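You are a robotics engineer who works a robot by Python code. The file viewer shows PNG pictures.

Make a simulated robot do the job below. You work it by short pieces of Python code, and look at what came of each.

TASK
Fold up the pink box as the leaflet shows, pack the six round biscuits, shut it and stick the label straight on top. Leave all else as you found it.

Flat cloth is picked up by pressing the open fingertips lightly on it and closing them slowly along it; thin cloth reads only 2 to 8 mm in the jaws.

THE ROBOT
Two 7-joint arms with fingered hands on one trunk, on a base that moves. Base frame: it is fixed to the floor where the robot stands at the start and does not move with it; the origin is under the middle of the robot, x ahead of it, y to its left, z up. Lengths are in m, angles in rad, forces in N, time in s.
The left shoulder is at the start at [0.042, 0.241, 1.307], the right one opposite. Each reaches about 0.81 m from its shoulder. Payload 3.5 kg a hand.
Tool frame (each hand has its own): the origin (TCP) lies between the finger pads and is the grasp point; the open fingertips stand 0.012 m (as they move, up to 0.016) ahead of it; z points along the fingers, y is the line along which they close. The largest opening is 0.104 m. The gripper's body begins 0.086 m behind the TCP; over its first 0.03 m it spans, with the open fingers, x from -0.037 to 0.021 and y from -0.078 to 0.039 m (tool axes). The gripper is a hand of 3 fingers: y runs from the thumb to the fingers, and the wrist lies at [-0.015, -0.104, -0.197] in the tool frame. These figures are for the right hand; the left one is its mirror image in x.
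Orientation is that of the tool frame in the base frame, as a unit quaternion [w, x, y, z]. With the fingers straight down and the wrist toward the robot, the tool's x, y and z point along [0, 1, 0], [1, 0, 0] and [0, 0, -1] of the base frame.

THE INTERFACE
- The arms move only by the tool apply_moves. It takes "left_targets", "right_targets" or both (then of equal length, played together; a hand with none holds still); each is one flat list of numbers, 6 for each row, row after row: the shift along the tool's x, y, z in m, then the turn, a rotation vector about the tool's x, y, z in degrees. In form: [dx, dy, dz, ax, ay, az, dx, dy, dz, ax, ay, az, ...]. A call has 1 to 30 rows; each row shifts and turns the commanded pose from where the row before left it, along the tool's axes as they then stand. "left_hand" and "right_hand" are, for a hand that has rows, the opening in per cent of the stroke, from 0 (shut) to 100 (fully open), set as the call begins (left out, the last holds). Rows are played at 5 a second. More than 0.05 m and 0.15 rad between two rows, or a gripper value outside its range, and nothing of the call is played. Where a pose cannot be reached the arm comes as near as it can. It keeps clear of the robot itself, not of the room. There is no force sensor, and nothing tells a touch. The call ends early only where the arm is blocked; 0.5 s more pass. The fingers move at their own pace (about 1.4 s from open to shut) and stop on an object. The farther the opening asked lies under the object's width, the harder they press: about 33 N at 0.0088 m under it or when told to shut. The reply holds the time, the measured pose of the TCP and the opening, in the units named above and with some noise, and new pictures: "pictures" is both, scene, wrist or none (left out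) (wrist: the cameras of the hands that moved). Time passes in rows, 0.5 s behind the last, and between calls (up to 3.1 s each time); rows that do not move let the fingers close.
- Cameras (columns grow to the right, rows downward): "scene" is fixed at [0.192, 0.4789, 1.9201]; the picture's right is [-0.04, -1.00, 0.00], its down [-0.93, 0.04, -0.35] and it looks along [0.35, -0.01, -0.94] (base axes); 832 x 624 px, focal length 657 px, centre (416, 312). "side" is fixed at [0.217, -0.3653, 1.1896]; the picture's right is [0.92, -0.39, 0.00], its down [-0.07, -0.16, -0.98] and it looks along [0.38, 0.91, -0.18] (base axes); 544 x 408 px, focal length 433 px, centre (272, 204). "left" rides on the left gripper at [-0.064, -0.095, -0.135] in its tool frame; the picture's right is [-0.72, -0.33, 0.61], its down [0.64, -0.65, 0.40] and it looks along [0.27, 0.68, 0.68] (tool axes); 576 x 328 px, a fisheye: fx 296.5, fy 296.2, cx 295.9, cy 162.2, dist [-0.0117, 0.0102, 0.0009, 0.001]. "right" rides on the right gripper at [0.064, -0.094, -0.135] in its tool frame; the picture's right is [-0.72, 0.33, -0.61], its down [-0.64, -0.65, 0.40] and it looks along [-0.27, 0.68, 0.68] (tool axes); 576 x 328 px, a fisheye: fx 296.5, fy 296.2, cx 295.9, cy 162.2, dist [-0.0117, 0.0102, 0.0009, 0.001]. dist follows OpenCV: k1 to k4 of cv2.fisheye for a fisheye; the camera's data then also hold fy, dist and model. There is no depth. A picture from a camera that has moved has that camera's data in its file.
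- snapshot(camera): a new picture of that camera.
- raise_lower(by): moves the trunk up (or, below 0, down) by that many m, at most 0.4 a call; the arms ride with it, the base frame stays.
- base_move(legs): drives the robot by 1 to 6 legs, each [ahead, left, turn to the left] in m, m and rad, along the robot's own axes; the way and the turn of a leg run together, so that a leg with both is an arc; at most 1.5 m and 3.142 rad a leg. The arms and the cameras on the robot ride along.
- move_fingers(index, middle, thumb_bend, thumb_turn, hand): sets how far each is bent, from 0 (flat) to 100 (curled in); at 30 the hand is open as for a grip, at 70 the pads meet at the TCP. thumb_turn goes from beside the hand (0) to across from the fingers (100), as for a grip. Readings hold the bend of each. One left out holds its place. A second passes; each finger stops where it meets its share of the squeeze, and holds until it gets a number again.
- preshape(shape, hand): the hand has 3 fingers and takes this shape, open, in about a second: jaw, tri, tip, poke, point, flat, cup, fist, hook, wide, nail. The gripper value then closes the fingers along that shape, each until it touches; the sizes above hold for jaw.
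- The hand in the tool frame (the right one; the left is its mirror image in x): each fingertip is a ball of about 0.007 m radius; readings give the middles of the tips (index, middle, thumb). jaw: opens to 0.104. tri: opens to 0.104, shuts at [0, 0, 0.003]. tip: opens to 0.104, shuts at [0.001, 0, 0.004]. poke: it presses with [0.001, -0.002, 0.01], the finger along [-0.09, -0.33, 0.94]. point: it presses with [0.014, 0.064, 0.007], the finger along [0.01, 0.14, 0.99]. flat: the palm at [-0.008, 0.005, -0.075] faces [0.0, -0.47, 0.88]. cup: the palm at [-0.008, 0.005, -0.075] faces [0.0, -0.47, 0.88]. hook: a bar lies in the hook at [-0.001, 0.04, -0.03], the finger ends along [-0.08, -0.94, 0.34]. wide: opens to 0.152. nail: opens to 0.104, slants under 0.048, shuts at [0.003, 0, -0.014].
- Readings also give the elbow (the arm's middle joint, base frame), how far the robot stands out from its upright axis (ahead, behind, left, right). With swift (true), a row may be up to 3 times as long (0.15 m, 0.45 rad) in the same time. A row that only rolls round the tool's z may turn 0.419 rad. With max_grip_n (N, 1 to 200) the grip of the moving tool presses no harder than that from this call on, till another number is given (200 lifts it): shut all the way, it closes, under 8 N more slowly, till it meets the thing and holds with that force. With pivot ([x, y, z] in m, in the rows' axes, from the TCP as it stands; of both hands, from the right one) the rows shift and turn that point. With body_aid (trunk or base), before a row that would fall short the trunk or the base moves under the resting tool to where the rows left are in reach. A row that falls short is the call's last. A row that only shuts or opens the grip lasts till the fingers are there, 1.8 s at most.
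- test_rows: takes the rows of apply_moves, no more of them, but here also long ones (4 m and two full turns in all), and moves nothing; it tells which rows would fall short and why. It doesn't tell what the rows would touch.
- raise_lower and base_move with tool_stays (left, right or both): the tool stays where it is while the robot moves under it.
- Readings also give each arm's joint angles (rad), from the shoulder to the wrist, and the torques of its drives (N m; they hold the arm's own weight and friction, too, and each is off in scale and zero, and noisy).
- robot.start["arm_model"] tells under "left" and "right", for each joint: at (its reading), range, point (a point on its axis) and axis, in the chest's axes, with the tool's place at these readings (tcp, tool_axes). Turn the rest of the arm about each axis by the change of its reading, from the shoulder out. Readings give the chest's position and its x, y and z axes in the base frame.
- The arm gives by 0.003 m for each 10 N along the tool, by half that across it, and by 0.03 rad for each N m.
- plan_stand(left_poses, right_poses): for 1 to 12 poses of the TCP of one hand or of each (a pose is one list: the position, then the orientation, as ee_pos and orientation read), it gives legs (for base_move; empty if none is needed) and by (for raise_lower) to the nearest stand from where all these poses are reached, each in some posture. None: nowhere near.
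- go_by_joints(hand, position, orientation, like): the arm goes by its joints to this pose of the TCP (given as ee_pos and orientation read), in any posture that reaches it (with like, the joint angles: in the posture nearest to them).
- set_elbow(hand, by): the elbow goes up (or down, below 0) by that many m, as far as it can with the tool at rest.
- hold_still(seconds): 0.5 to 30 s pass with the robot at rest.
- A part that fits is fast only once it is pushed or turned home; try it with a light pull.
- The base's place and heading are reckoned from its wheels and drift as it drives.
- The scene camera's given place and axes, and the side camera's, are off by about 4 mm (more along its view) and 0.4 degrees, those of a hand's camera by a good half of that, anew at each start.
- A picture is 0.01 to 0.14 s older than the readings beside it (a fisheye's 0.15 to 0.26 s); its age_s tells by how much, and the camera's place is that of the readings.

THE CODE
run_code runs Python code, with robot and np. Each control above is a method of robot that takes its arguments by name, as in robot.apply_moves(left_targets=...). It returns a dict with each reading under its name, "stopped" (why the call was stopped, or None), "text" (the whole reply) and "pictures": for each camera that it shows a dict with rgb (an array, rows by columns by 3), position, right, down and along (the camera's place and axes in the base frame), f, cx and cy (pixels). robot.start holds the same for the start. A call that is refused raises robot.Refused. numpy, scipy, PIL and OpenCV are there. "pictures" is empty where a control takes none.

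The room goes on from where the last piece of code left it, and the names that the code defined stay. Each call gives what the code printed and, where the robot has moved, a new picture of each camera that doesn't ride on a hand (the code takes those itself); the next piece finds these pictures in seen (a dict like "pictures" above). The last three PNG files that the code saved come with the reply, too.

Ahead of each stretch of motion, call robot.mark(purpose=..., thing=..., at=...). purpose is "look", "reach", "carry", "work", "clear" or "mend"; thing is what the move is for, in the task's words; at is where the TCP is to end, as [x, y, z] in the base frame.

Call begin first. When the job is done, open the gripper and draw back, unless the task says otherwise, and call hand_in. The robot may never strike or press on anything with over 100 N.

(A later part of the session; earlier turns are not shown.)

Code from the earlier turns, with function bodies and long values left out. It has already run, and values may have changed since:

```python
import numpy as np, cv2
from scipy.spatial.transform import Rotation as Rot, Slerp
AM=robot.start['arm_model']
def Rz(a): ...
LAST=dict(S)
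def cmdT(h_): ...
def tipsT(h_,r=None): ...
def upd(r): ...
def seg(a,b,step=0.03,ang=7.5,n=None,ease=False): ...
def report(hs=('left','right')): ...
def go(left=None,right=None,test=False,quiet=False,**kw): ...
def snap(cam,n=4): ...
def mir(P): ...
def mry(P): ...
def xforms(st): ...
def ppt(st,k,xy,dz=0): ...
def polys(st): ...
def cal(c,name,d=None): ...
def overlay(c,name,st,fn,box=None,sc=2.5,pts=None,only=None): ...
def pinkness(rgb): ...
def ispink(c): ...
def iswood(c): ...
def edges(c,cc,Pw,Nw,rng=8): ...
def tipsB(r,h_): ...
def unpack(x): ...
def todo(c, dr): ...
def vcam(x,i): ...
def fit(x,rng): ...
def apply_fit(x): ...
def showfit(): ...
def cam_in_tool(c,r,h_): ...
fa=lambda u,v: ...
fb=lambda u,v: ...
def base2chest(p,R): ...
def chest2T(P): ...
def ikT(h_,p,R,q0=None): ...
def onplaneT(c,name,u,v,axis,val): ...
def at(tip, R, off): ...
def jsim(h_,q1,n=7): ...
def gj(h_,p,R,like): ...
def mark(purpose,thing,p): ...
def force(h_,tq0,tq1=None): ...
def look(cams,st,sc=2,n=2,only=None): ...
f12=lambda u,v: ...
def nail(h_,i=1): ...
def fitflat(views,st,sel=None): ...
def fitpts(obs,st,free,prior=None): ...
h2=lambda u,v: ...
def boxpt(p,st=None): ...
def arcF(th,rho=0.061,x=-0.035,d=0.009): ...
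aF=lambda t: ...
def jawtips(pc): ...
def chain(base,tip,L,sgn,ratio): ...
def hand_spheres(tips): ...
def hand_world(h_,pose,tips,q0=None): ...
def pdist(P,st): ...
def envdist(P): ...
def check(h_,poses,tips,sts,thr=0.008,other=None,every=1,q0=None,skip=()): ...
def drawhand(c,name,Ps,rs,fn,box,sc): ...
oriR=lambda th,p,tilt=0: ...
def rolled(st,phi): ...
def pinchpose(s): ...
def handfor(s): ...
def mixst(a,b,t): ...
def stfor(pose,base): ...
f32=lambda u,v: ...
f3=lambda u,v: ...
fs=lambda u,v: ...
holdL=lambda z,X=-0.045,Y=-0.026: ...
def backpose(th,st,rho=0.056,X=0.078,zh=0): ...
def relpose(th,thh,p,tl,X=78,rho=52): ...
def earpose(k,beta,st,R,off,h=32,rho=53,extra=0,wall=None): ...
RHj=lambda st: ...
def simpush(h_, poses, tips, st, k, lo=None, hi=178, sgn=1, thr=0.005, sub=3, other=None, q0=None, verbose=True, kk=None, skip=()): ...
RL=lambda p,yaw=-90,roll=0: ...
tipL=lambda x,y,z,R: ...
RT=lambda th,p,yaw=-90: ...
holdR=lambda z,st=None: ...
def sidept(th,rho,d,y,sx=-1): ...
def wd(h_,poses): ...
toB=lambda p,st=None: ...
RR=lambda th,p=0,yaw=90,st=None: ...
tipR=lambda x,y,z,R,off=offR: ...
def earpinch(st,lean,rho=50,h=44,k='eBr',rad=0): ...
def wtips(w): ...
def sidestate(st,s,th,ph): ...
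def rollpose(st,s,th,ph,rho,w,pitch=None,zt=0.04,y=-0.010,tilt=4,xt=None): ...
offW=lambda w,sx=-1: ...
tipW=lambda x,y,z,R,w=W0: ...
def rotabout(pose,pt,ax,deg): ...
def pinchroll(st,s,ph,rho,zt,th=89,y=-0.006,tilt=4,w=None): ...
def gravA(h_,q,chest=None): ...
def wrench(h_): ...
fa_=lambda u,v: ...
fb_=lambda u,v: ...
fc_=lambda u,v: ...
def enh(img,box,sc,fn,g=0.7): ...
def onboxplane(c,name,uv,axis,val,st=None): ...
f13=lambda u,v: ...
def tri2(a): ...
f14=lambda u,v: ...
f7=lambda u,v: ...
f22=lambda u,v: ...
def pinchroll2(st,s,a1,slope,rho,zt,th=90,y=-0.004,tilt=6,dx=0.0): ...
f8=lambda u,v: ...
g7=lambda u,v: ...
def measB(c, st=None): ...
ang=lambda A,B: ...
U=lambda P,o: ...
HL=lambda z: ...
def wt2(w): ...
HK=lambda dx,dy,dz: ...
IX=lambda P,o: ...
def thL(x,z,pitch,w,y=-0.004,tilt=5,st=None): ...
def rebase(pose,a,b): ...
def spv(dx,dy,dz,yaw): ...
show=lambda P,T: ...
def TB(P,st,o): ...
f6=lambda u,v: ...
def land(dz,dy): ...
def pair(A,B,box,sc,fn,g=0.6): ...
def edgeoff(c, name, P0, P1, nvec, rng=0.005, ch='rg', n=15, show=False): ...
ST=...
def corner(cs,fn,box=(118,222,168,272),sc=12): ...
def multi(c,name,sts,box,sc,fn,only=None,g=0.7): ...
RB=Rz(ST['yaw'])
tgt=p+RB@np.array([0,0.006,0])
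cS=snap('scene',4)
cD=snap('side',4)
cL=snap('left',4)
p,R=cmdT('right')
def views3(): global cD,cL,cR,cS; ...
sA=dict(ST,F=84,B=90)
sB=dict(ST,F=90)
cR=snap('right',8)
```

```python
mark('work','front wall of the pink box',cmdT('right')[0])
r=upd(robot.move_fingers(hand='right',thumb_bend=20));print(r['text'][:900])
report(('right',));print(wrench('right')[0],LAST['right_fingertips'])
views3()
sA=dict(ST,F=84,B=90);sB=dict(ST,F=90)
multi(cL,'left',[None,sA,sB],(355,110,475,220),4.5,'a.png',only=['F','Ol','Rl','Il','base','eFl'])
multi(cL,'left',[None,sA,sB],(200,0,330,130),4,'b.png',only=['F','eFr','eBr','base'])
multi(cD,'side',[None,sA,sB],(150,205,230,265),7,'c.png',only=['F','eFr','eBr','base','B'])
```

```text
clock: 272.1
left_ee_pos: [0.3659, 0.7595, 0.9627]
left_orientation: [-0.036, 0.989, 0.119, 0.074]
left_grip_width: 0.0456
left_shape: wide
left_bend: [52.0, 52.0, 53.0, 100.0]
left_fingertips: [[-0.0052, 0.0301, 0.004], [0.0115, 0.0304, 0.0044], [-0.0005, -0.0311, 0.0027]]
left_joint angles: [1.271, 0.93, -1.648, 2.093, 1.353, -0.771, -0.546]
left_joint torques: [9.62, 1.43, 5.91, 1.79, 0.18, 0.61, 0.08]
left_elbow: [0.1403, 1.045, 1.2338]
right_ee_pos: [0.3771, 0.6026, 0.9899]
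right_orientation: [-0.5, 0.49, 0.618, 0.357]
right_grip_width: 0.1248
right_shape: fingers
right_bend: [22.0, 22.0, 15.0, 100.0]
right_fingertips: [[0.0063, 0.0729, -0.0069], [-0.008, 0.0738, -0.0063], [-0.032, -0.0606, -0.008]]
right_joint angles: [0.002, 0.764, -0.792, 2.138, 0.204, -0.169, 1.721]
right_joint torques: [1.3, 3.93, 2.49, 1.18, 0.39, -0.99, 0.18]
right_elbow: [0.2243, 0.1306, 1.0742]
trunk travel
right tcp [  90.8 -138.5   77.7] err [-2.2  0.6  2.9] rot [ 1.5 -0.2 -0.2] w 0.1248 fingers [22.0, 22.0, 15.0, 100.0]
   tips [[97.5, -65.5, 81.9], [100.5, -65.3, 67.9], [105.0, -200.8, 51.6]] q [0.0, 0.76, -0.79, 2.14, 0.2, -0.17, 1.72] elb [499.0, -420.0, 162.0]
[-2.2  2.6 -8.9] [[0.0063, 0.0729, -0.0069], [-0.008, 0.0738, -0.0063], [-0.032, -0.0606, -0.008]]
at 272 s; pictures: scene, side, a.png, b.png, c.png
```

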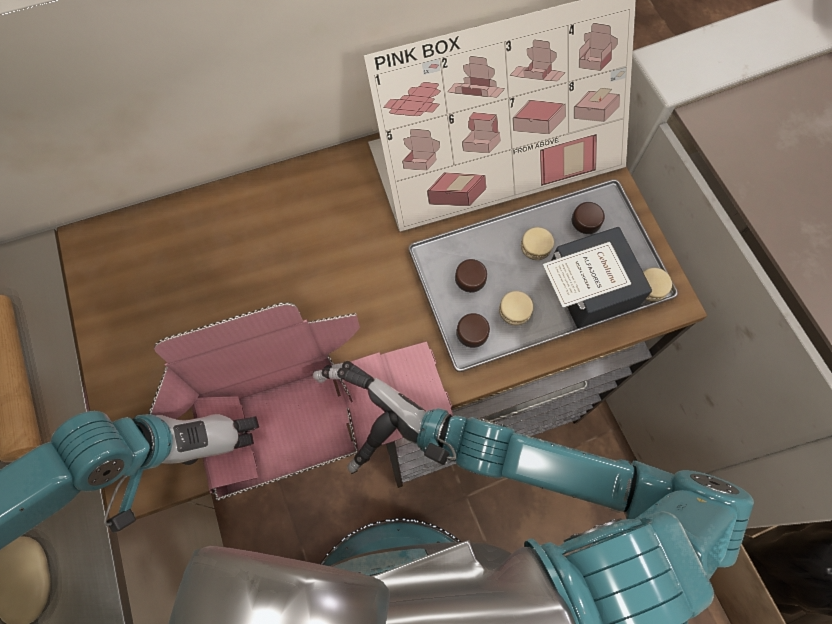

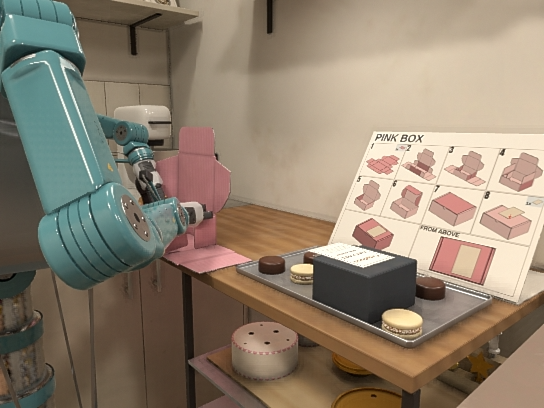

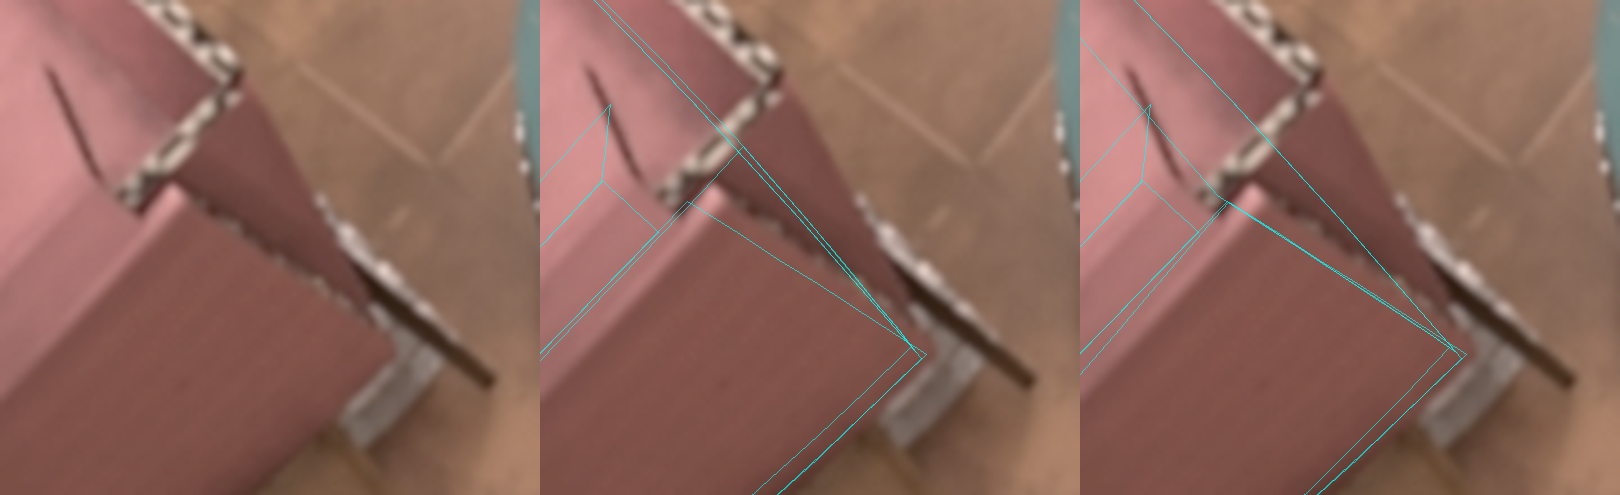

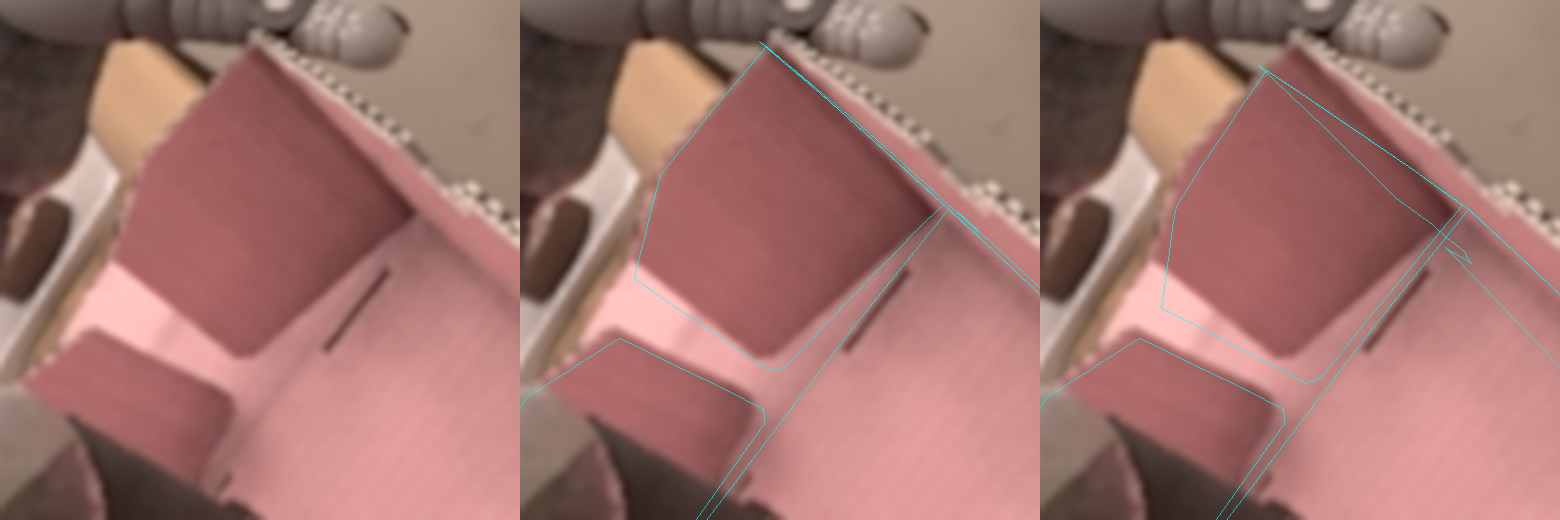

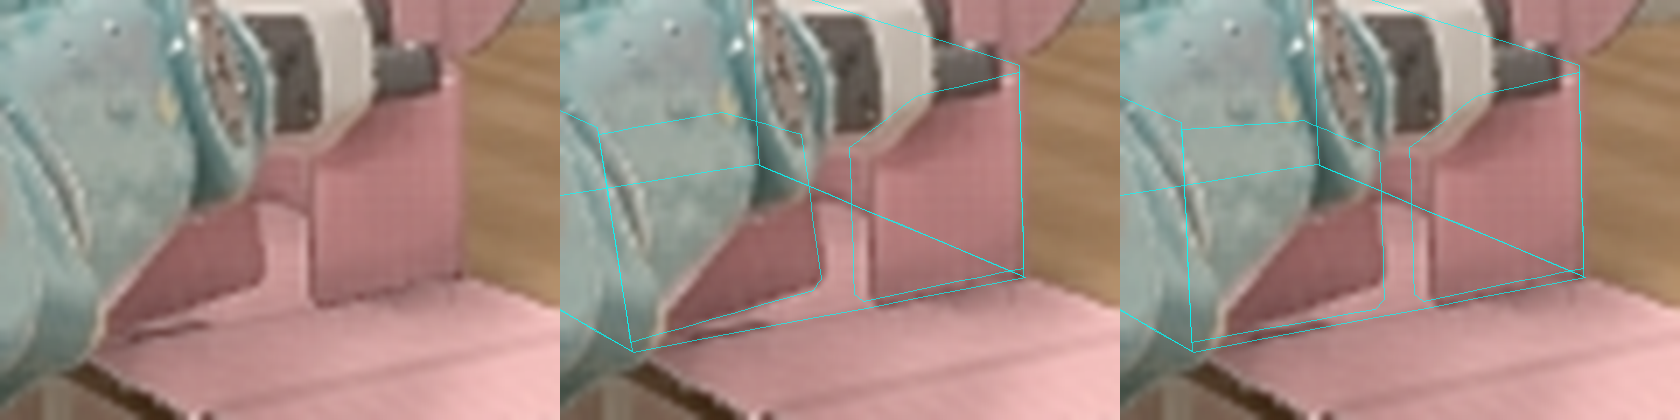

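```python
r=upd(robot.snapshot(camera='right'));print(r['right_bend'],r['right_fingertips'],r['right_grip_width'])
print(robot.start['right_bend'],robot.start['right_fingertips'],robot.start['right_shape'])
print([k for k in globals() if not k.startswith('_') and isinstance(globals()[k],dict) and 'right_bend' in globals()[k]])
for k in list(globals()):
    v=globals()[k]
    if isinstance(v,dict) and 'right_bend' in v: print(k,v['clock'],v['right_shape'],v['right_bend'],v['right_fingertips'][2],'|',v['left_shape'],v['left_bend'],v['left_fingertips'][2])
print(AM['right'].keys())
enh(snap('right',6)['rgb'],(270,90,576,328),4,'a.png',0.6)
```

```text
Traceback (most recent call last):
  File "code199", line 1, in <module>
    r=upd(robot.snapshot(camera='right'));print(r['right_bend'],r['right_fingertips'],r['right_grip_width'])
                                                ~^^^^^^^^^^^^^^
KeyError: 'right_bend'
at 272 s; pictures: none, as the robot has not moved
```

```python
print(r.keys());print(r['text'][:800])
print(robot.start['right_bend'],robot.start['right_fingertips'],robot.start['right_shape'])
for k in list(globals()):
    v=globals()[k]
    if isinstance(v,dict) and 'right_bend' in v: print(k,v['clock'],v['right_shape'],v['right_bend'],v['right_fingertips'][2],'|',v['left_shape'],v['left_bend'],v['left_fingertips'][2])
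print(AM['right'].keys())
enh(snap('right',6)['rgb'],(270,90,576,328),4,'a.png',0.6)
```

```text
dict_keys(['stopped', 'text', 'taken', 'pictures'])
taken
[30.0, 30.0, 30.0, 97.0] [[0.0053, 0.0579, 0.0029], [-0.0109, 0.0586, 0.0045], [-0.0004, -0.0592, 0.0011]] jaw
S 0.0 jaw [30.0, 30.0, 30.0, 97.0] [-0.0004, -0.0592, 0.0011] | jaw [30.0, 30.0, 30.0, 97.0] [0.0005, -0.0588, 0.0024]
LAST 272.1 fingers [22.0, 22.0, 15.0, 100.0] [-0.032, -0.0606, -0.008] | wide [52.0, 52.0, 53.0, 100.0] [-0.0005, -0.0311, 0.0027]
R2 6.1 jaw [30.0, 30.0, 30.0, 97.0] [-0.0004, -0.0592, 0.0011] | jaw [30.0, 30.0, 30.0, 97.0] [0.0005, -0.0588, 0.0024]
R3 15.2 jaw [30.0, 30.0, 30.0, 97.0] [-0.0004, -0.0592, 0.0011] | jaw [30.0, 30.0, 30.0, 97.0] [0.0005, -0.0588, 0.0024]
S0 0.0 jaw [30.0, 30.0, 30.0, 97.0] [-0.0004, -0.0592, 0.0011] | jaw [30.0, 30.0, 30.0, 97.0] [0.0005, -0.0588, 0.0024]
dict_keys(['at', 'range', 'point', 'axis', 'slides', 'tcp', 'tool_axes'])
at 272 s; pictures: a.png
```

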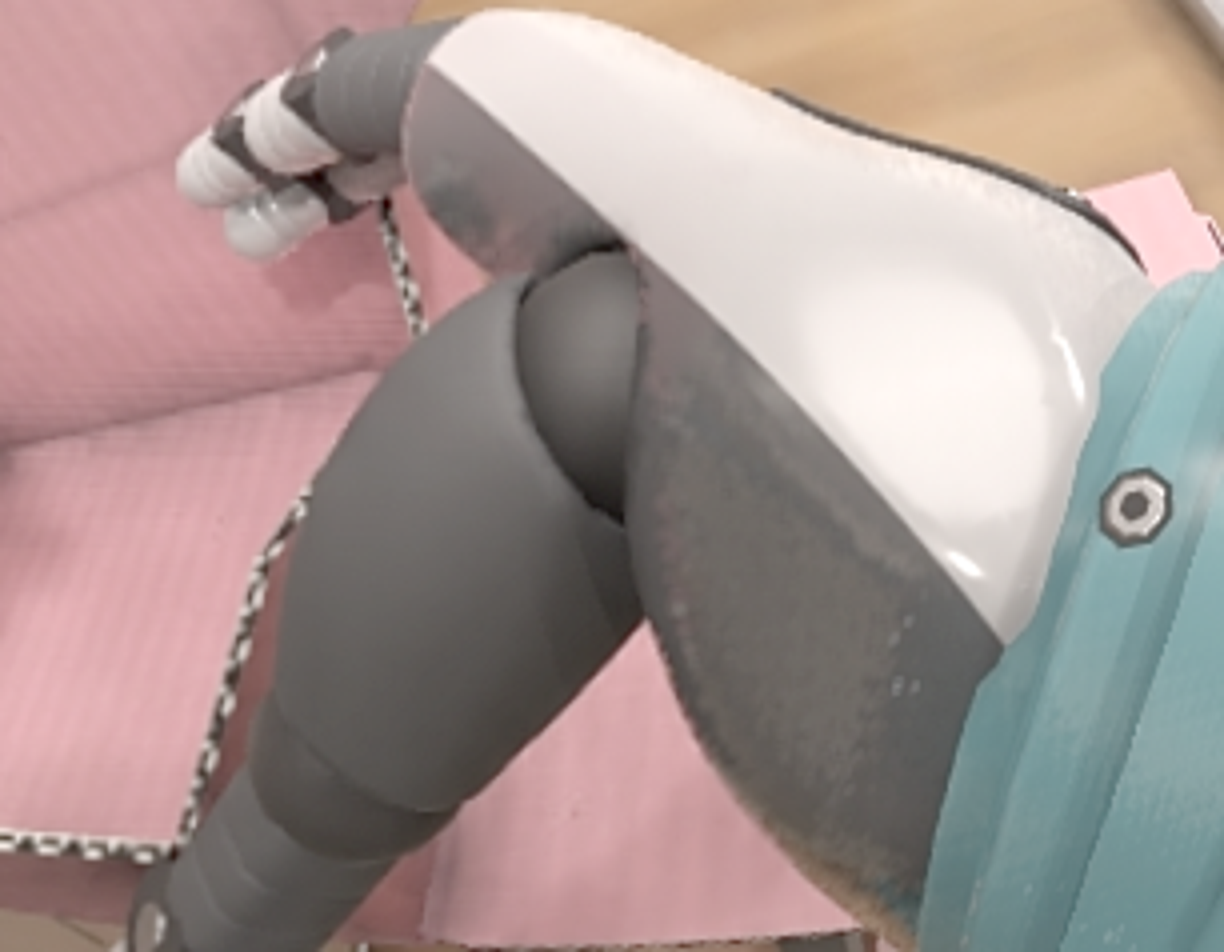

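```python
mark('work','front wall of the pink box',cmdT('right')[0])
r=upd(robot.move_fingers(hand='right',thumb_bend=36))
report(('right',));print(wrench('right')[0],LAST['right_fingertips'])
views3()
sA=dict(ST,F=84,B=90);sB=dict(ST,F=90)
multi(cL,'left',[None,sA,sB],(355,110,475,220),4.5,'a.png',only=['F','Ol','Rl','Il','base','eFl'])
multi(cL,'left',[None,sA,sB],(200,0,330,130),4,'b.png',only=['F','eFr','eBr','base'])
multi(cD,'side',[None,sA,sB],(150,205,230,265),7,'c.png',only=['F','eFr','eBr','base','B'])
```

```text
right tcp [  90.8 -138.5   77.6] err [-2.2  0.6  2.8] rot [ 1.5 -0.2 -0.2] w 0.1141 fingers [22.0, 22.0, 15.0, 100.0]
   tips [[97.5, -65.5, 81.8], [100.5, -65.3, 67.8], [100.9, -190.4, 50.5]] q [0.0, 0.76, -0.79, 2.14, 0.21, -0.17, 1.72] elb [499.0, -420.0, 162.0]
[-2.9  1.7 -8.5] [[0.0063, 0.0729, -0.0069], [-0.008, 0.0738, -0.0063], [-0.0315, -0.0502, -0.0037]]
at 273 s; pictures: scene, side, a.png, b.png, c.png
```

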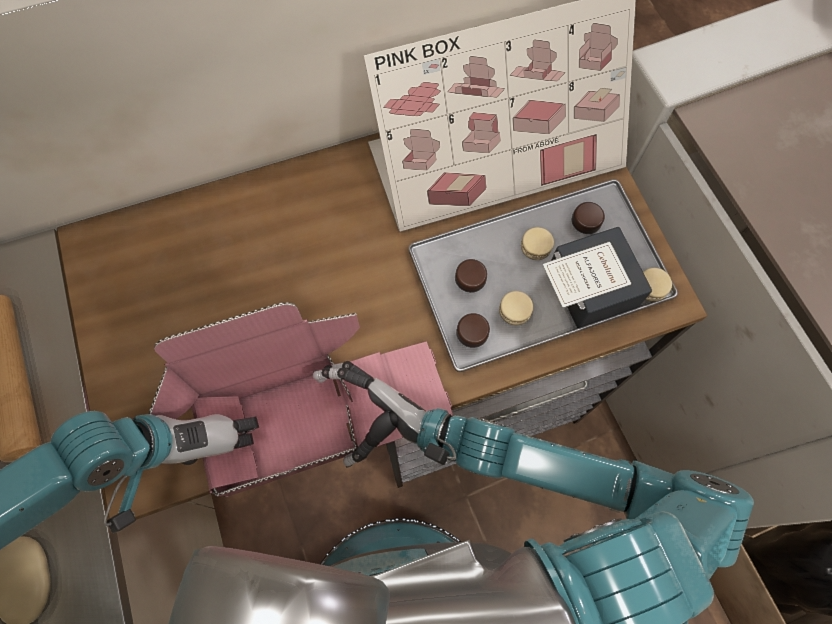

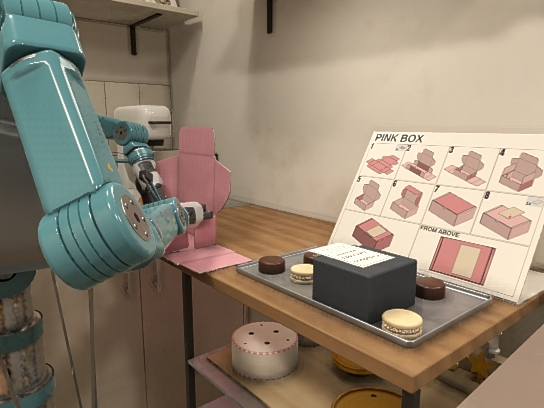

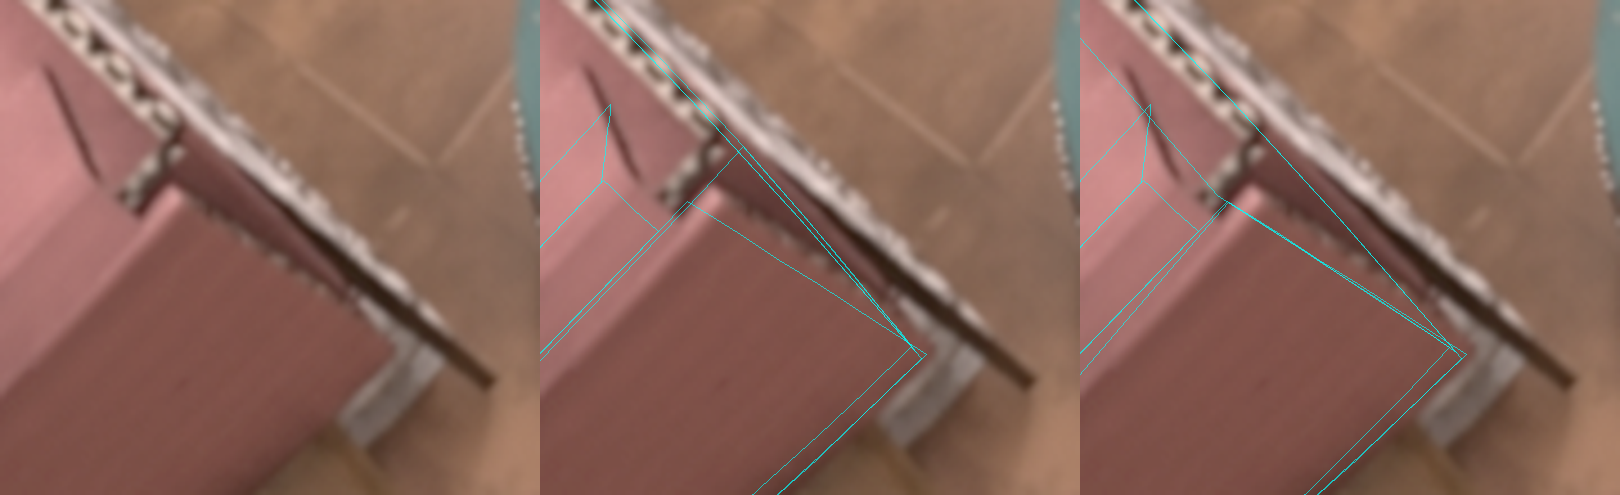

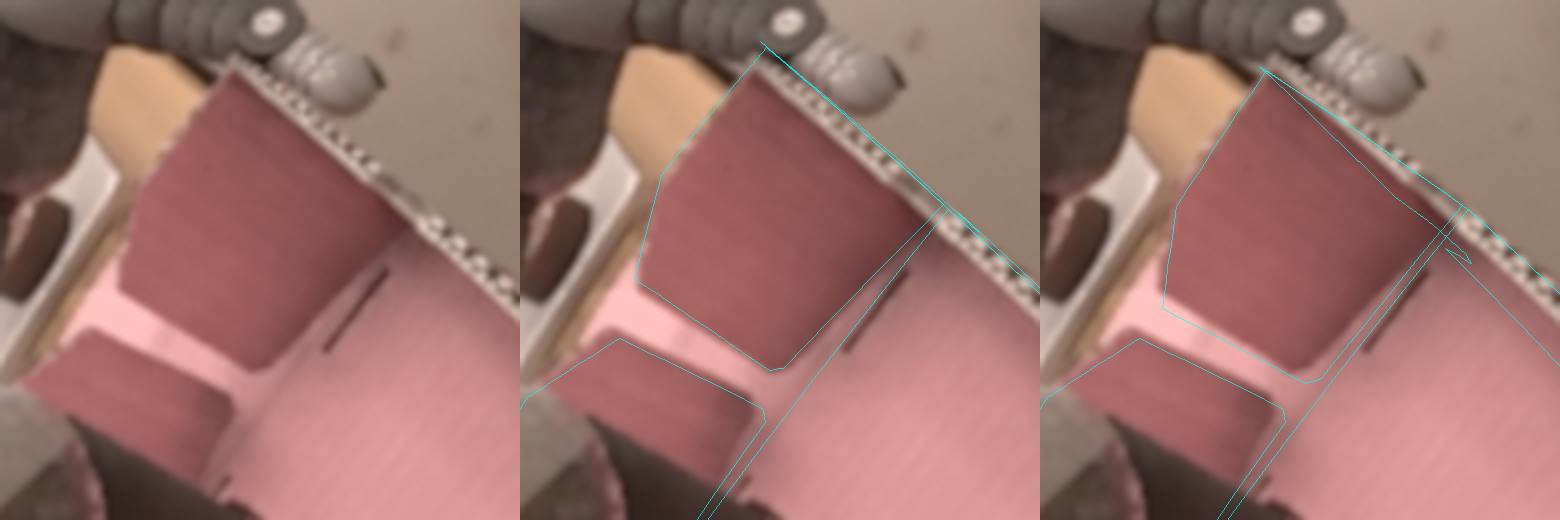

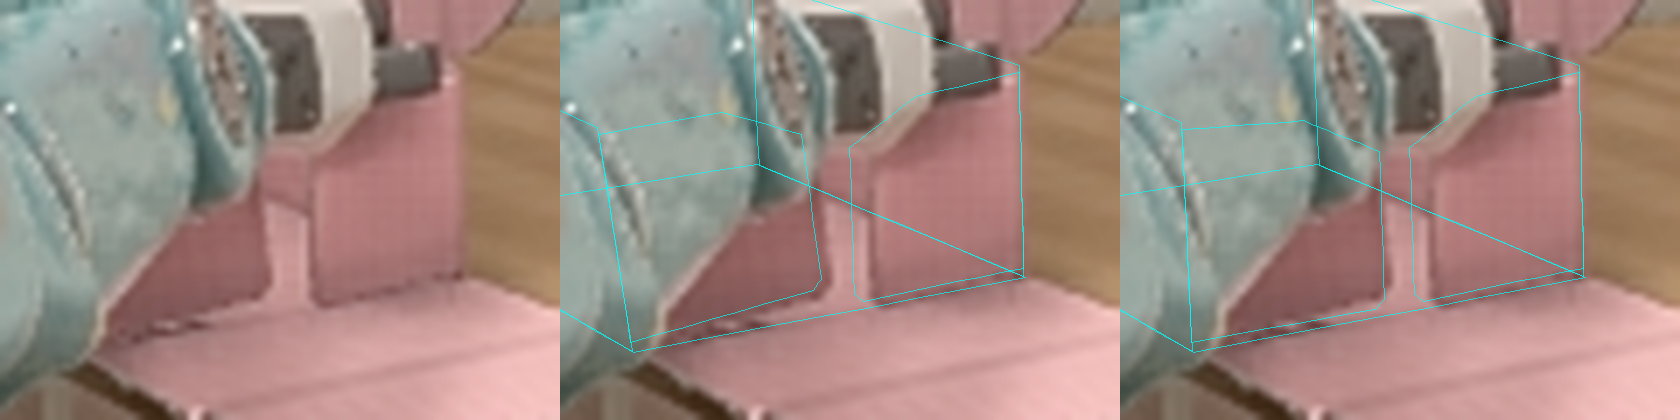

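```python
mark('work','front wall of the pink box',cmdT('right')[0])
r=upd(robot.move_fingers(hand='right',thumb_bend=43))
report(('right',));print(wrench('right')[0],LAST['right_fingertips'])
views3()
sA=dict(ST,F=87,B=90);sB=dict(ST,F=90)
multi(cL,'left',[None,sA,sB],(355,110,475,220),4.5,'a.png',only=['F','Ol','Rl','Il','base','eFl'])
multi(cL,'left',[None,sA,sB],(200,0,330,130),4,'b.png',only=['F','eFr','eBr','base'])
multi(cD,'side',[None,sA,sB],(150,205,230,265),7,'c.png',only=['F','eFr','eBr','base','B'])
```

```text
right tcp [  90.8 -138.5   77.6] err [-2.2  0.6  2.8] rot [ 1.5 -0.2 -0.2] w 0.1083 fingers [22.0, 22.0, 24.0, 100.0]
   tips [[97.5, -65.5, 81.8], [100.5, -65.3, 67.8], [99.2, -184.9, 53.9]] q [0.0, 0.76, -0.79, 2.14, 0.2, -0.17, 1.72] elb [499.0, -420.0, 162.0]
[-1.9  2.4 -8.4] [[0.0063, 0.0729, -0.0069], [-0.008, 0.0738, -0.0063], [-0.0275, -0.045, -0.0028]]
at 275 s; pictures: scene, side, a.png, b.png, c.png
```

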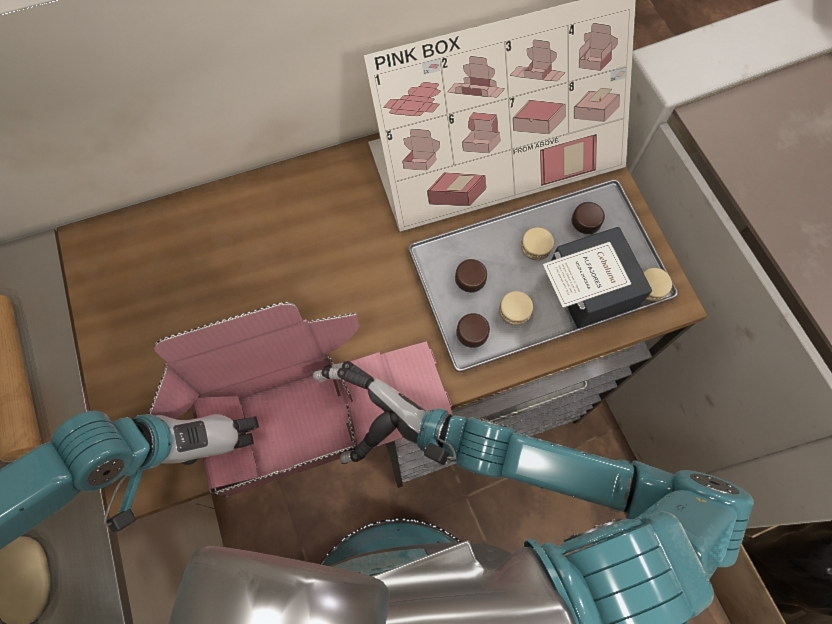

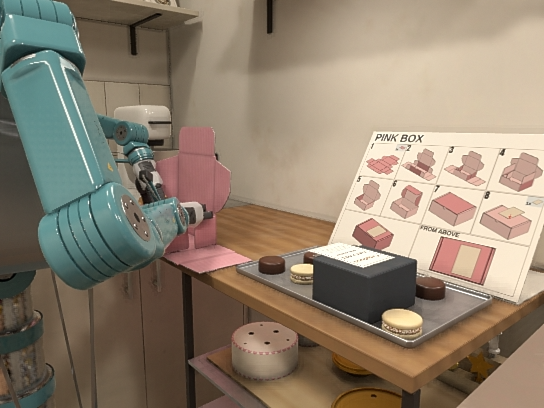

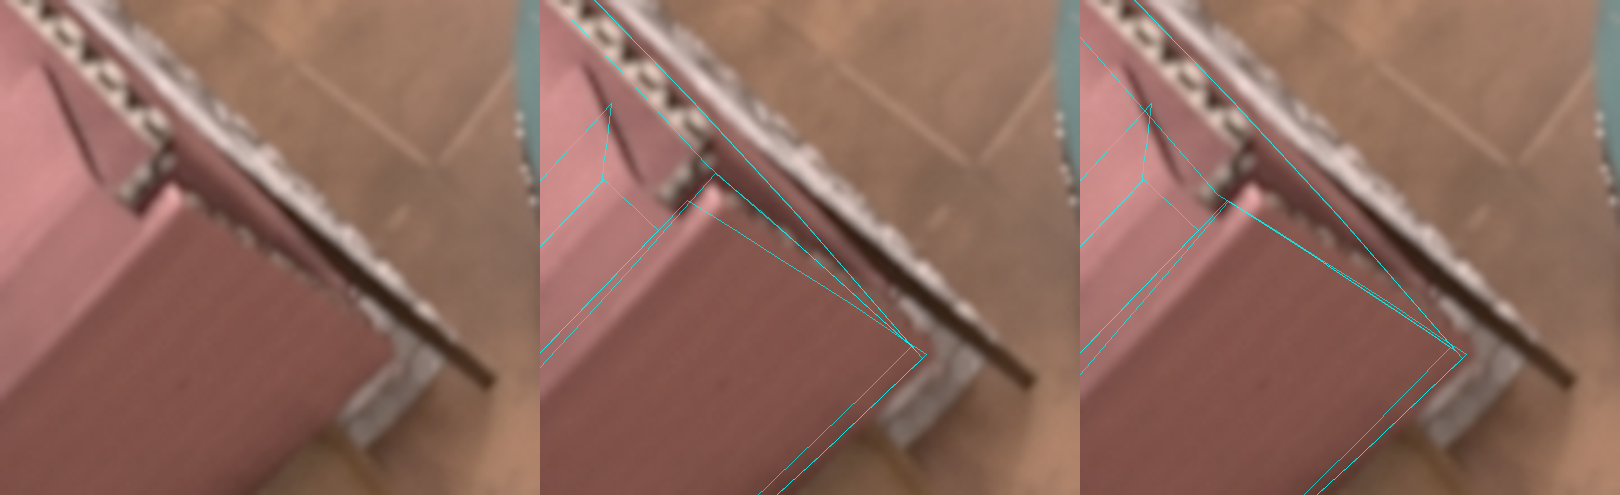

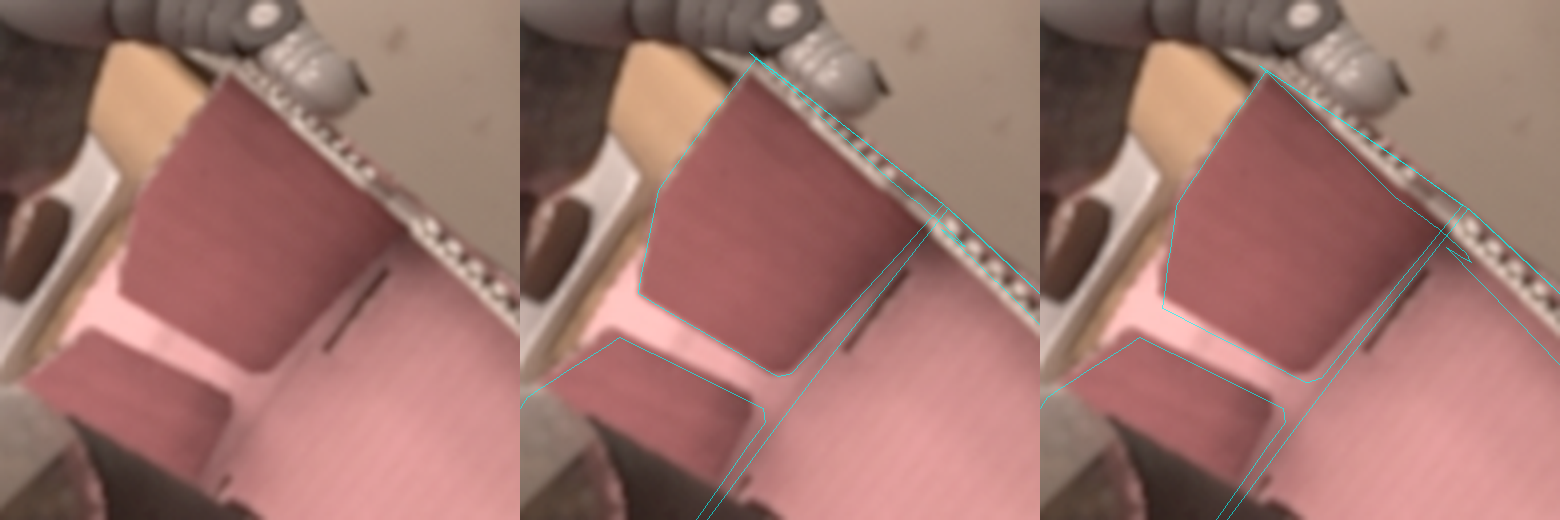

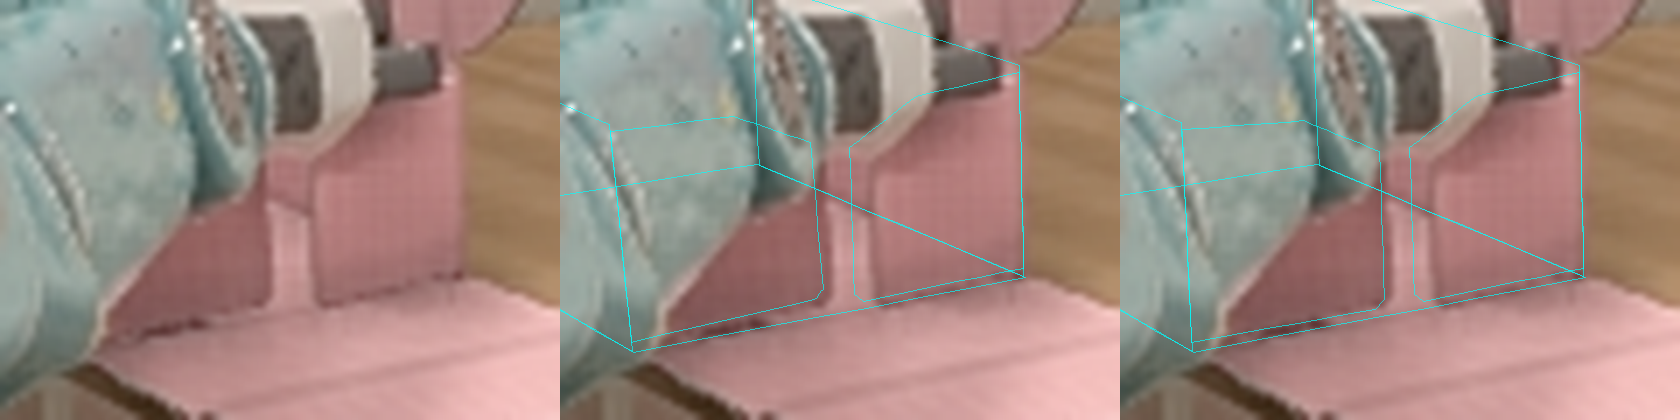

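```python
ST.update(F=88.5,B=90)
multi(cS,'scene',[ST],(140,290,470,510),4,'a.png',g=0.9)
multi(cR,'right',[ST],(120,130,400,328),4.5,'b.png',g=0.7)
enh(cS['rgb'],(310,330,470,480),7,'c.png',0.9)
```

```text
at 275 s; pictures: a.png, b.png, c.png
```

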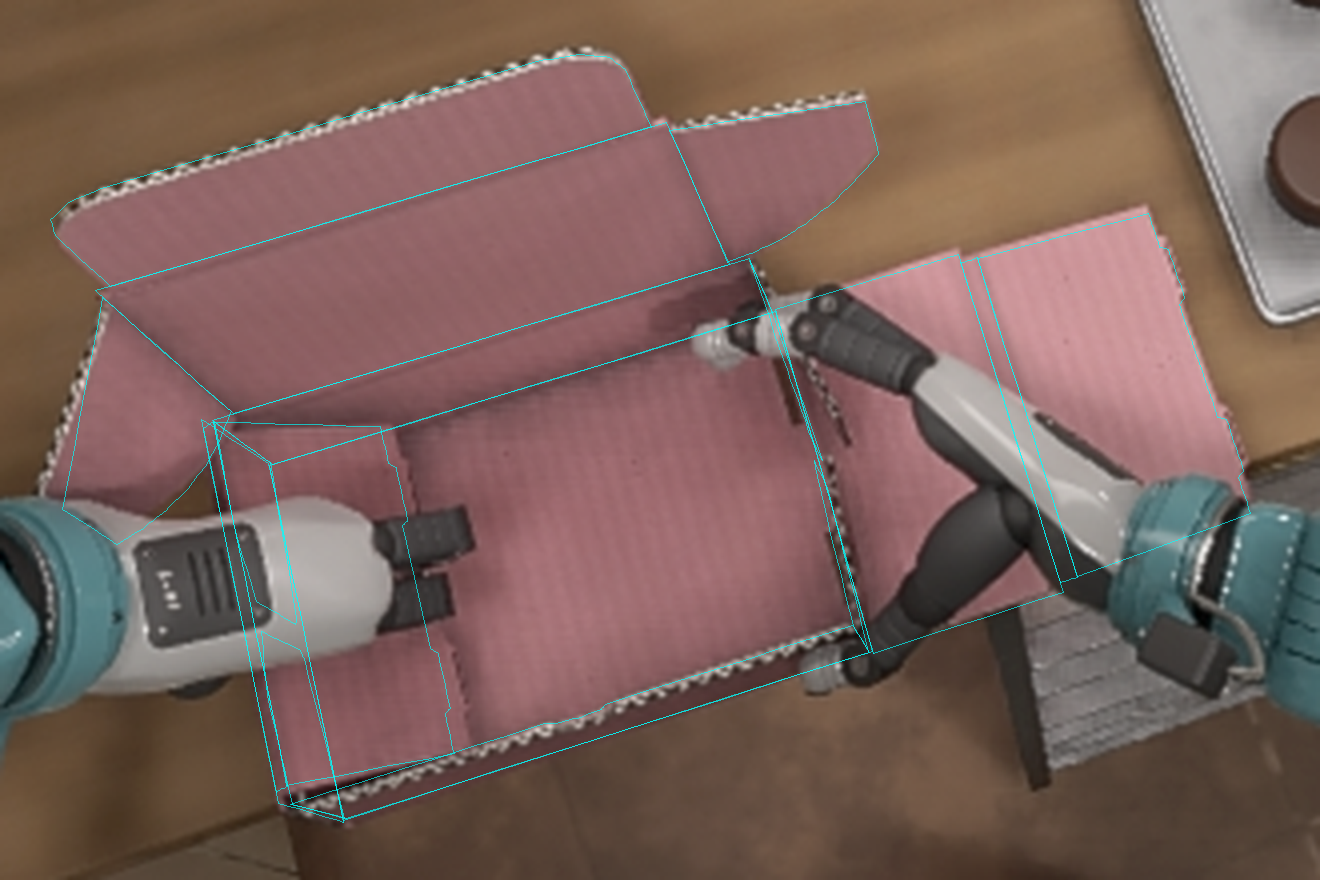

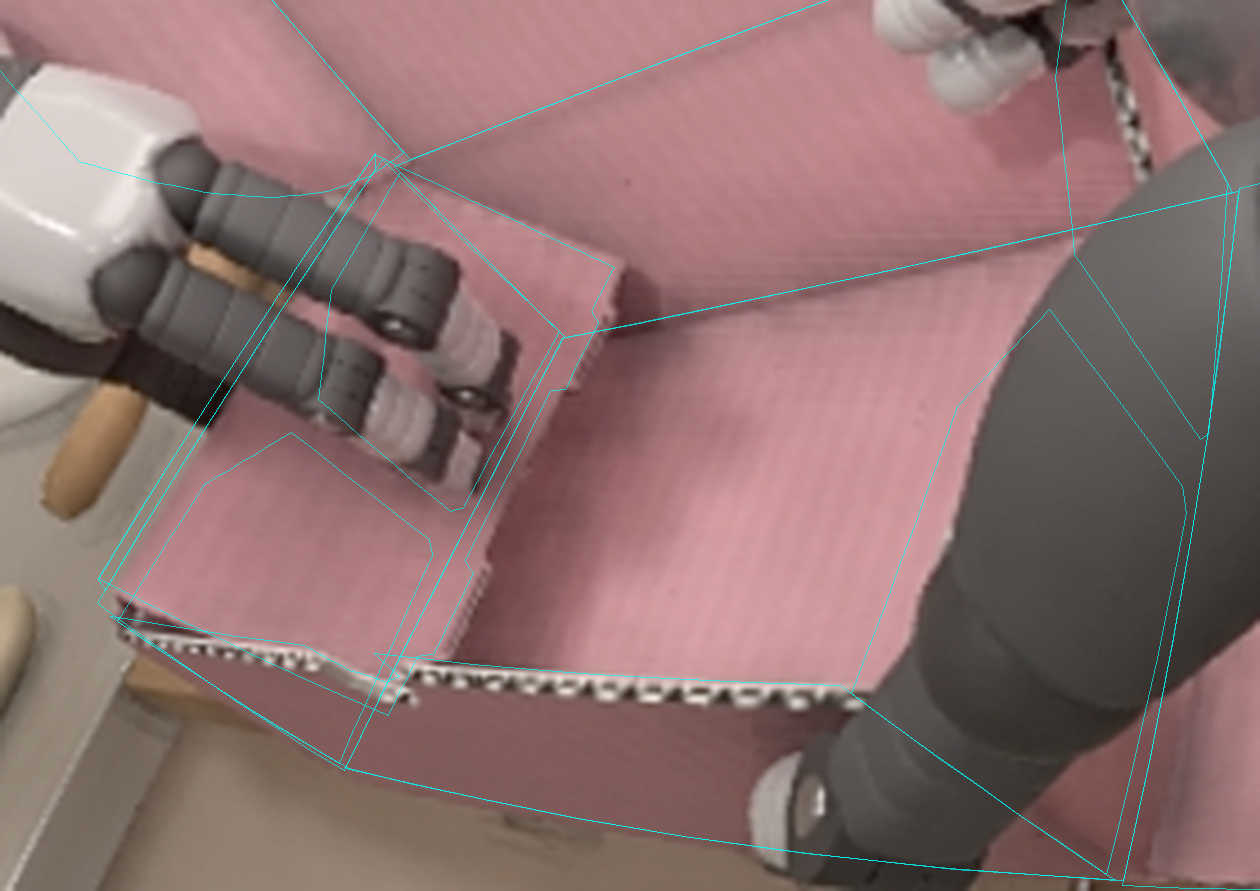

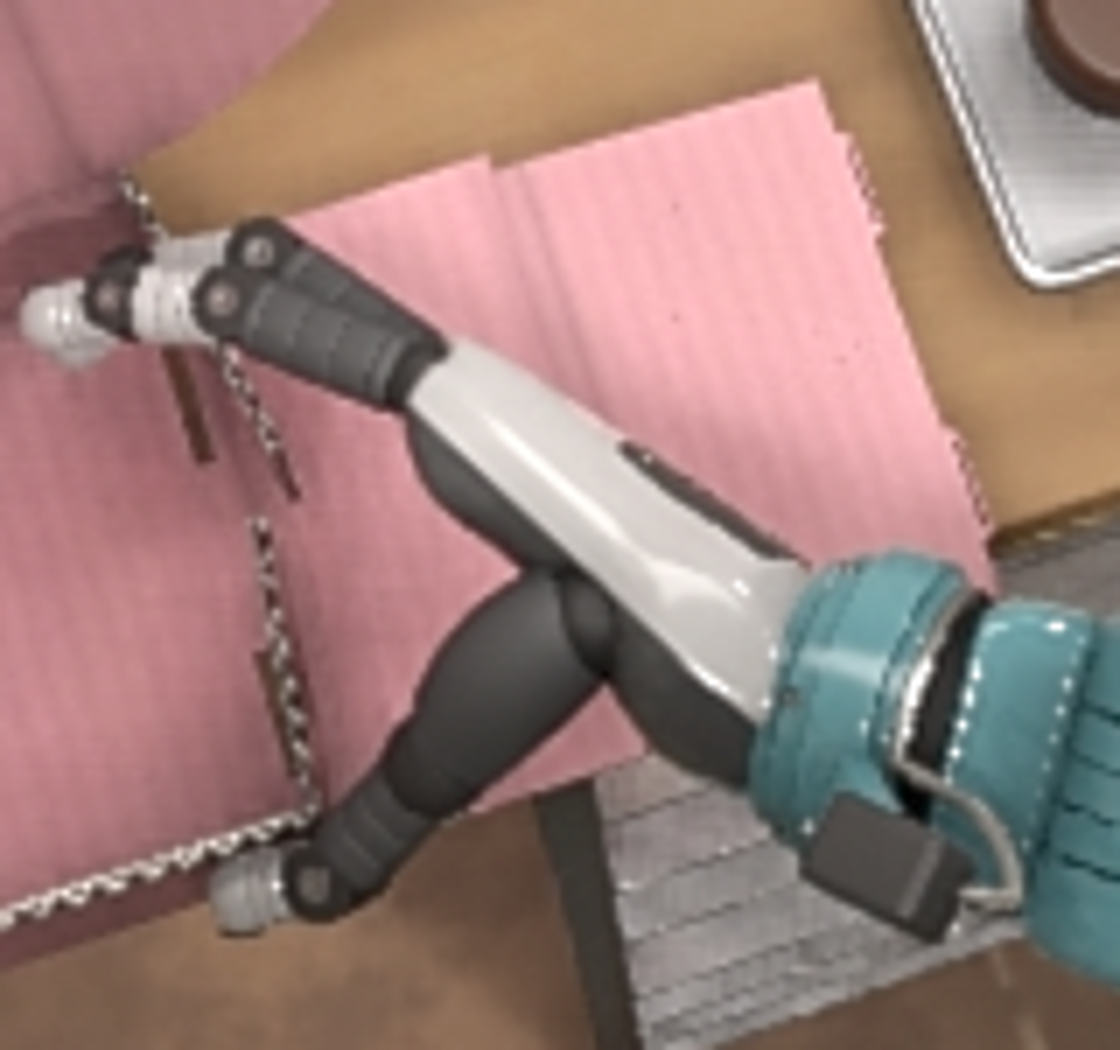

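```python
z7=lambda u,v:(310+u/7-.5,330+v/7-.5)
z4=lambda u,v:(140+u/4-.5,290+v/4-.5)
obs=[(cS,'scene','Ir',(255.6,63.8),z7(818,78)),(cS,'scene','Or',(177.7,70.8),z7(488,155)),(cS,'scene','base',(97,22),z7(206,462)),(cS,'scene','base',(97,-22),z7(262,650)),(cS,'scene','F',(-100.7,-70),z4(345,820)),(cS,'scene','B',(100.7,143),z7(126,178))]
o=fitpts(obs,ST,['x','y','yaw','B']);print(o)
```

```text
{'x': 19.2, 'y': -102.2, 'yaw': -1.4, 'B': 92.4} res [ 0.   0.7 -0.4  0.2 -0.3  0.1 -0.6 -0.2  1.4 -0.6 -0.2  0.1]
{'x': 19.2, 'y': -102.2, 'yaw': -1.4, 'F': 88.5, 'eFr': 88.2, 'eFl': 88, 'B': 92.4, 'L': -2.9, 'fr': 0, 'fl': 62, 'eBr': 87.3, 'eBl': 88, 'Ol': 88.6, 'Il': 90.7, 'Rl': 50}
at 275 s; pictures: none, as the robot has not moved
```

```python
ST.update(x=19.0,y=-102.4,yaw=-1.4,B=91);RB=Rz(ST['yaw'])
kw=dict(y=-0.004,tilt=9)
P=[thL(-0.1108,z,p_,0.030,**kw) for z,p_ in ((0.047,-2.5),(0.042,-8),(0.037,-10),(0.032,-10))]
print(np.round(P[0][0]-cmdT('left')[0],4),np.degrees(Rot.from_matrix(P[0][1]@cmdT('left')[1].T).magnitude()))
mark('work','left inner wall of the pink box',P[-1][0])
go(left=P,left_hand=0.030/0.152*100,max_grip_n=14)
print((np.array([toB(t) for t in tipsT('left')])*1000).round(1).tolist(),wrench('left')[0],wrench('right')[0])
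views3()
enh(cR['rgb'],(125,150,275,310),6,'a.png',0.6)
enh(cL['rgb'],(330,100,480,230),7,'b.png',0.6)
enh(cS['rgb'],(180,380,280,505),8,'c.png',0.7)
```

```text
[-0.0072  0.0015 -0.0005] 1.7912001295594269
left tcp [ -69.4 -103.1   33. ] err [-0.7  1.2  0.7] rot [ 0.1 -0.1 -0.1] w 0.0345 wide [59.0, 59.0, 56.0, 100.0]
   tips [[-48.8, -108.9, 25.3], [-48.2, -91.6, 27.9], [-92.7, -103.3, 35.6]] q [1.26, 0.87, -1.67, 2.09, 1.18, -0.87, -0.37] elb [-388.0, -225.0, 313.0]
[[-67.6, -8.1, 25.3], [-67.4, 9.2, 27.9], [-111.7, -3.7, 35.6]] [ 1.5 -0.2 -3.5] [-1.2  1.3 -7.9]
at 277 s; pictures: scene, side, a.png, b.png, c.png
```

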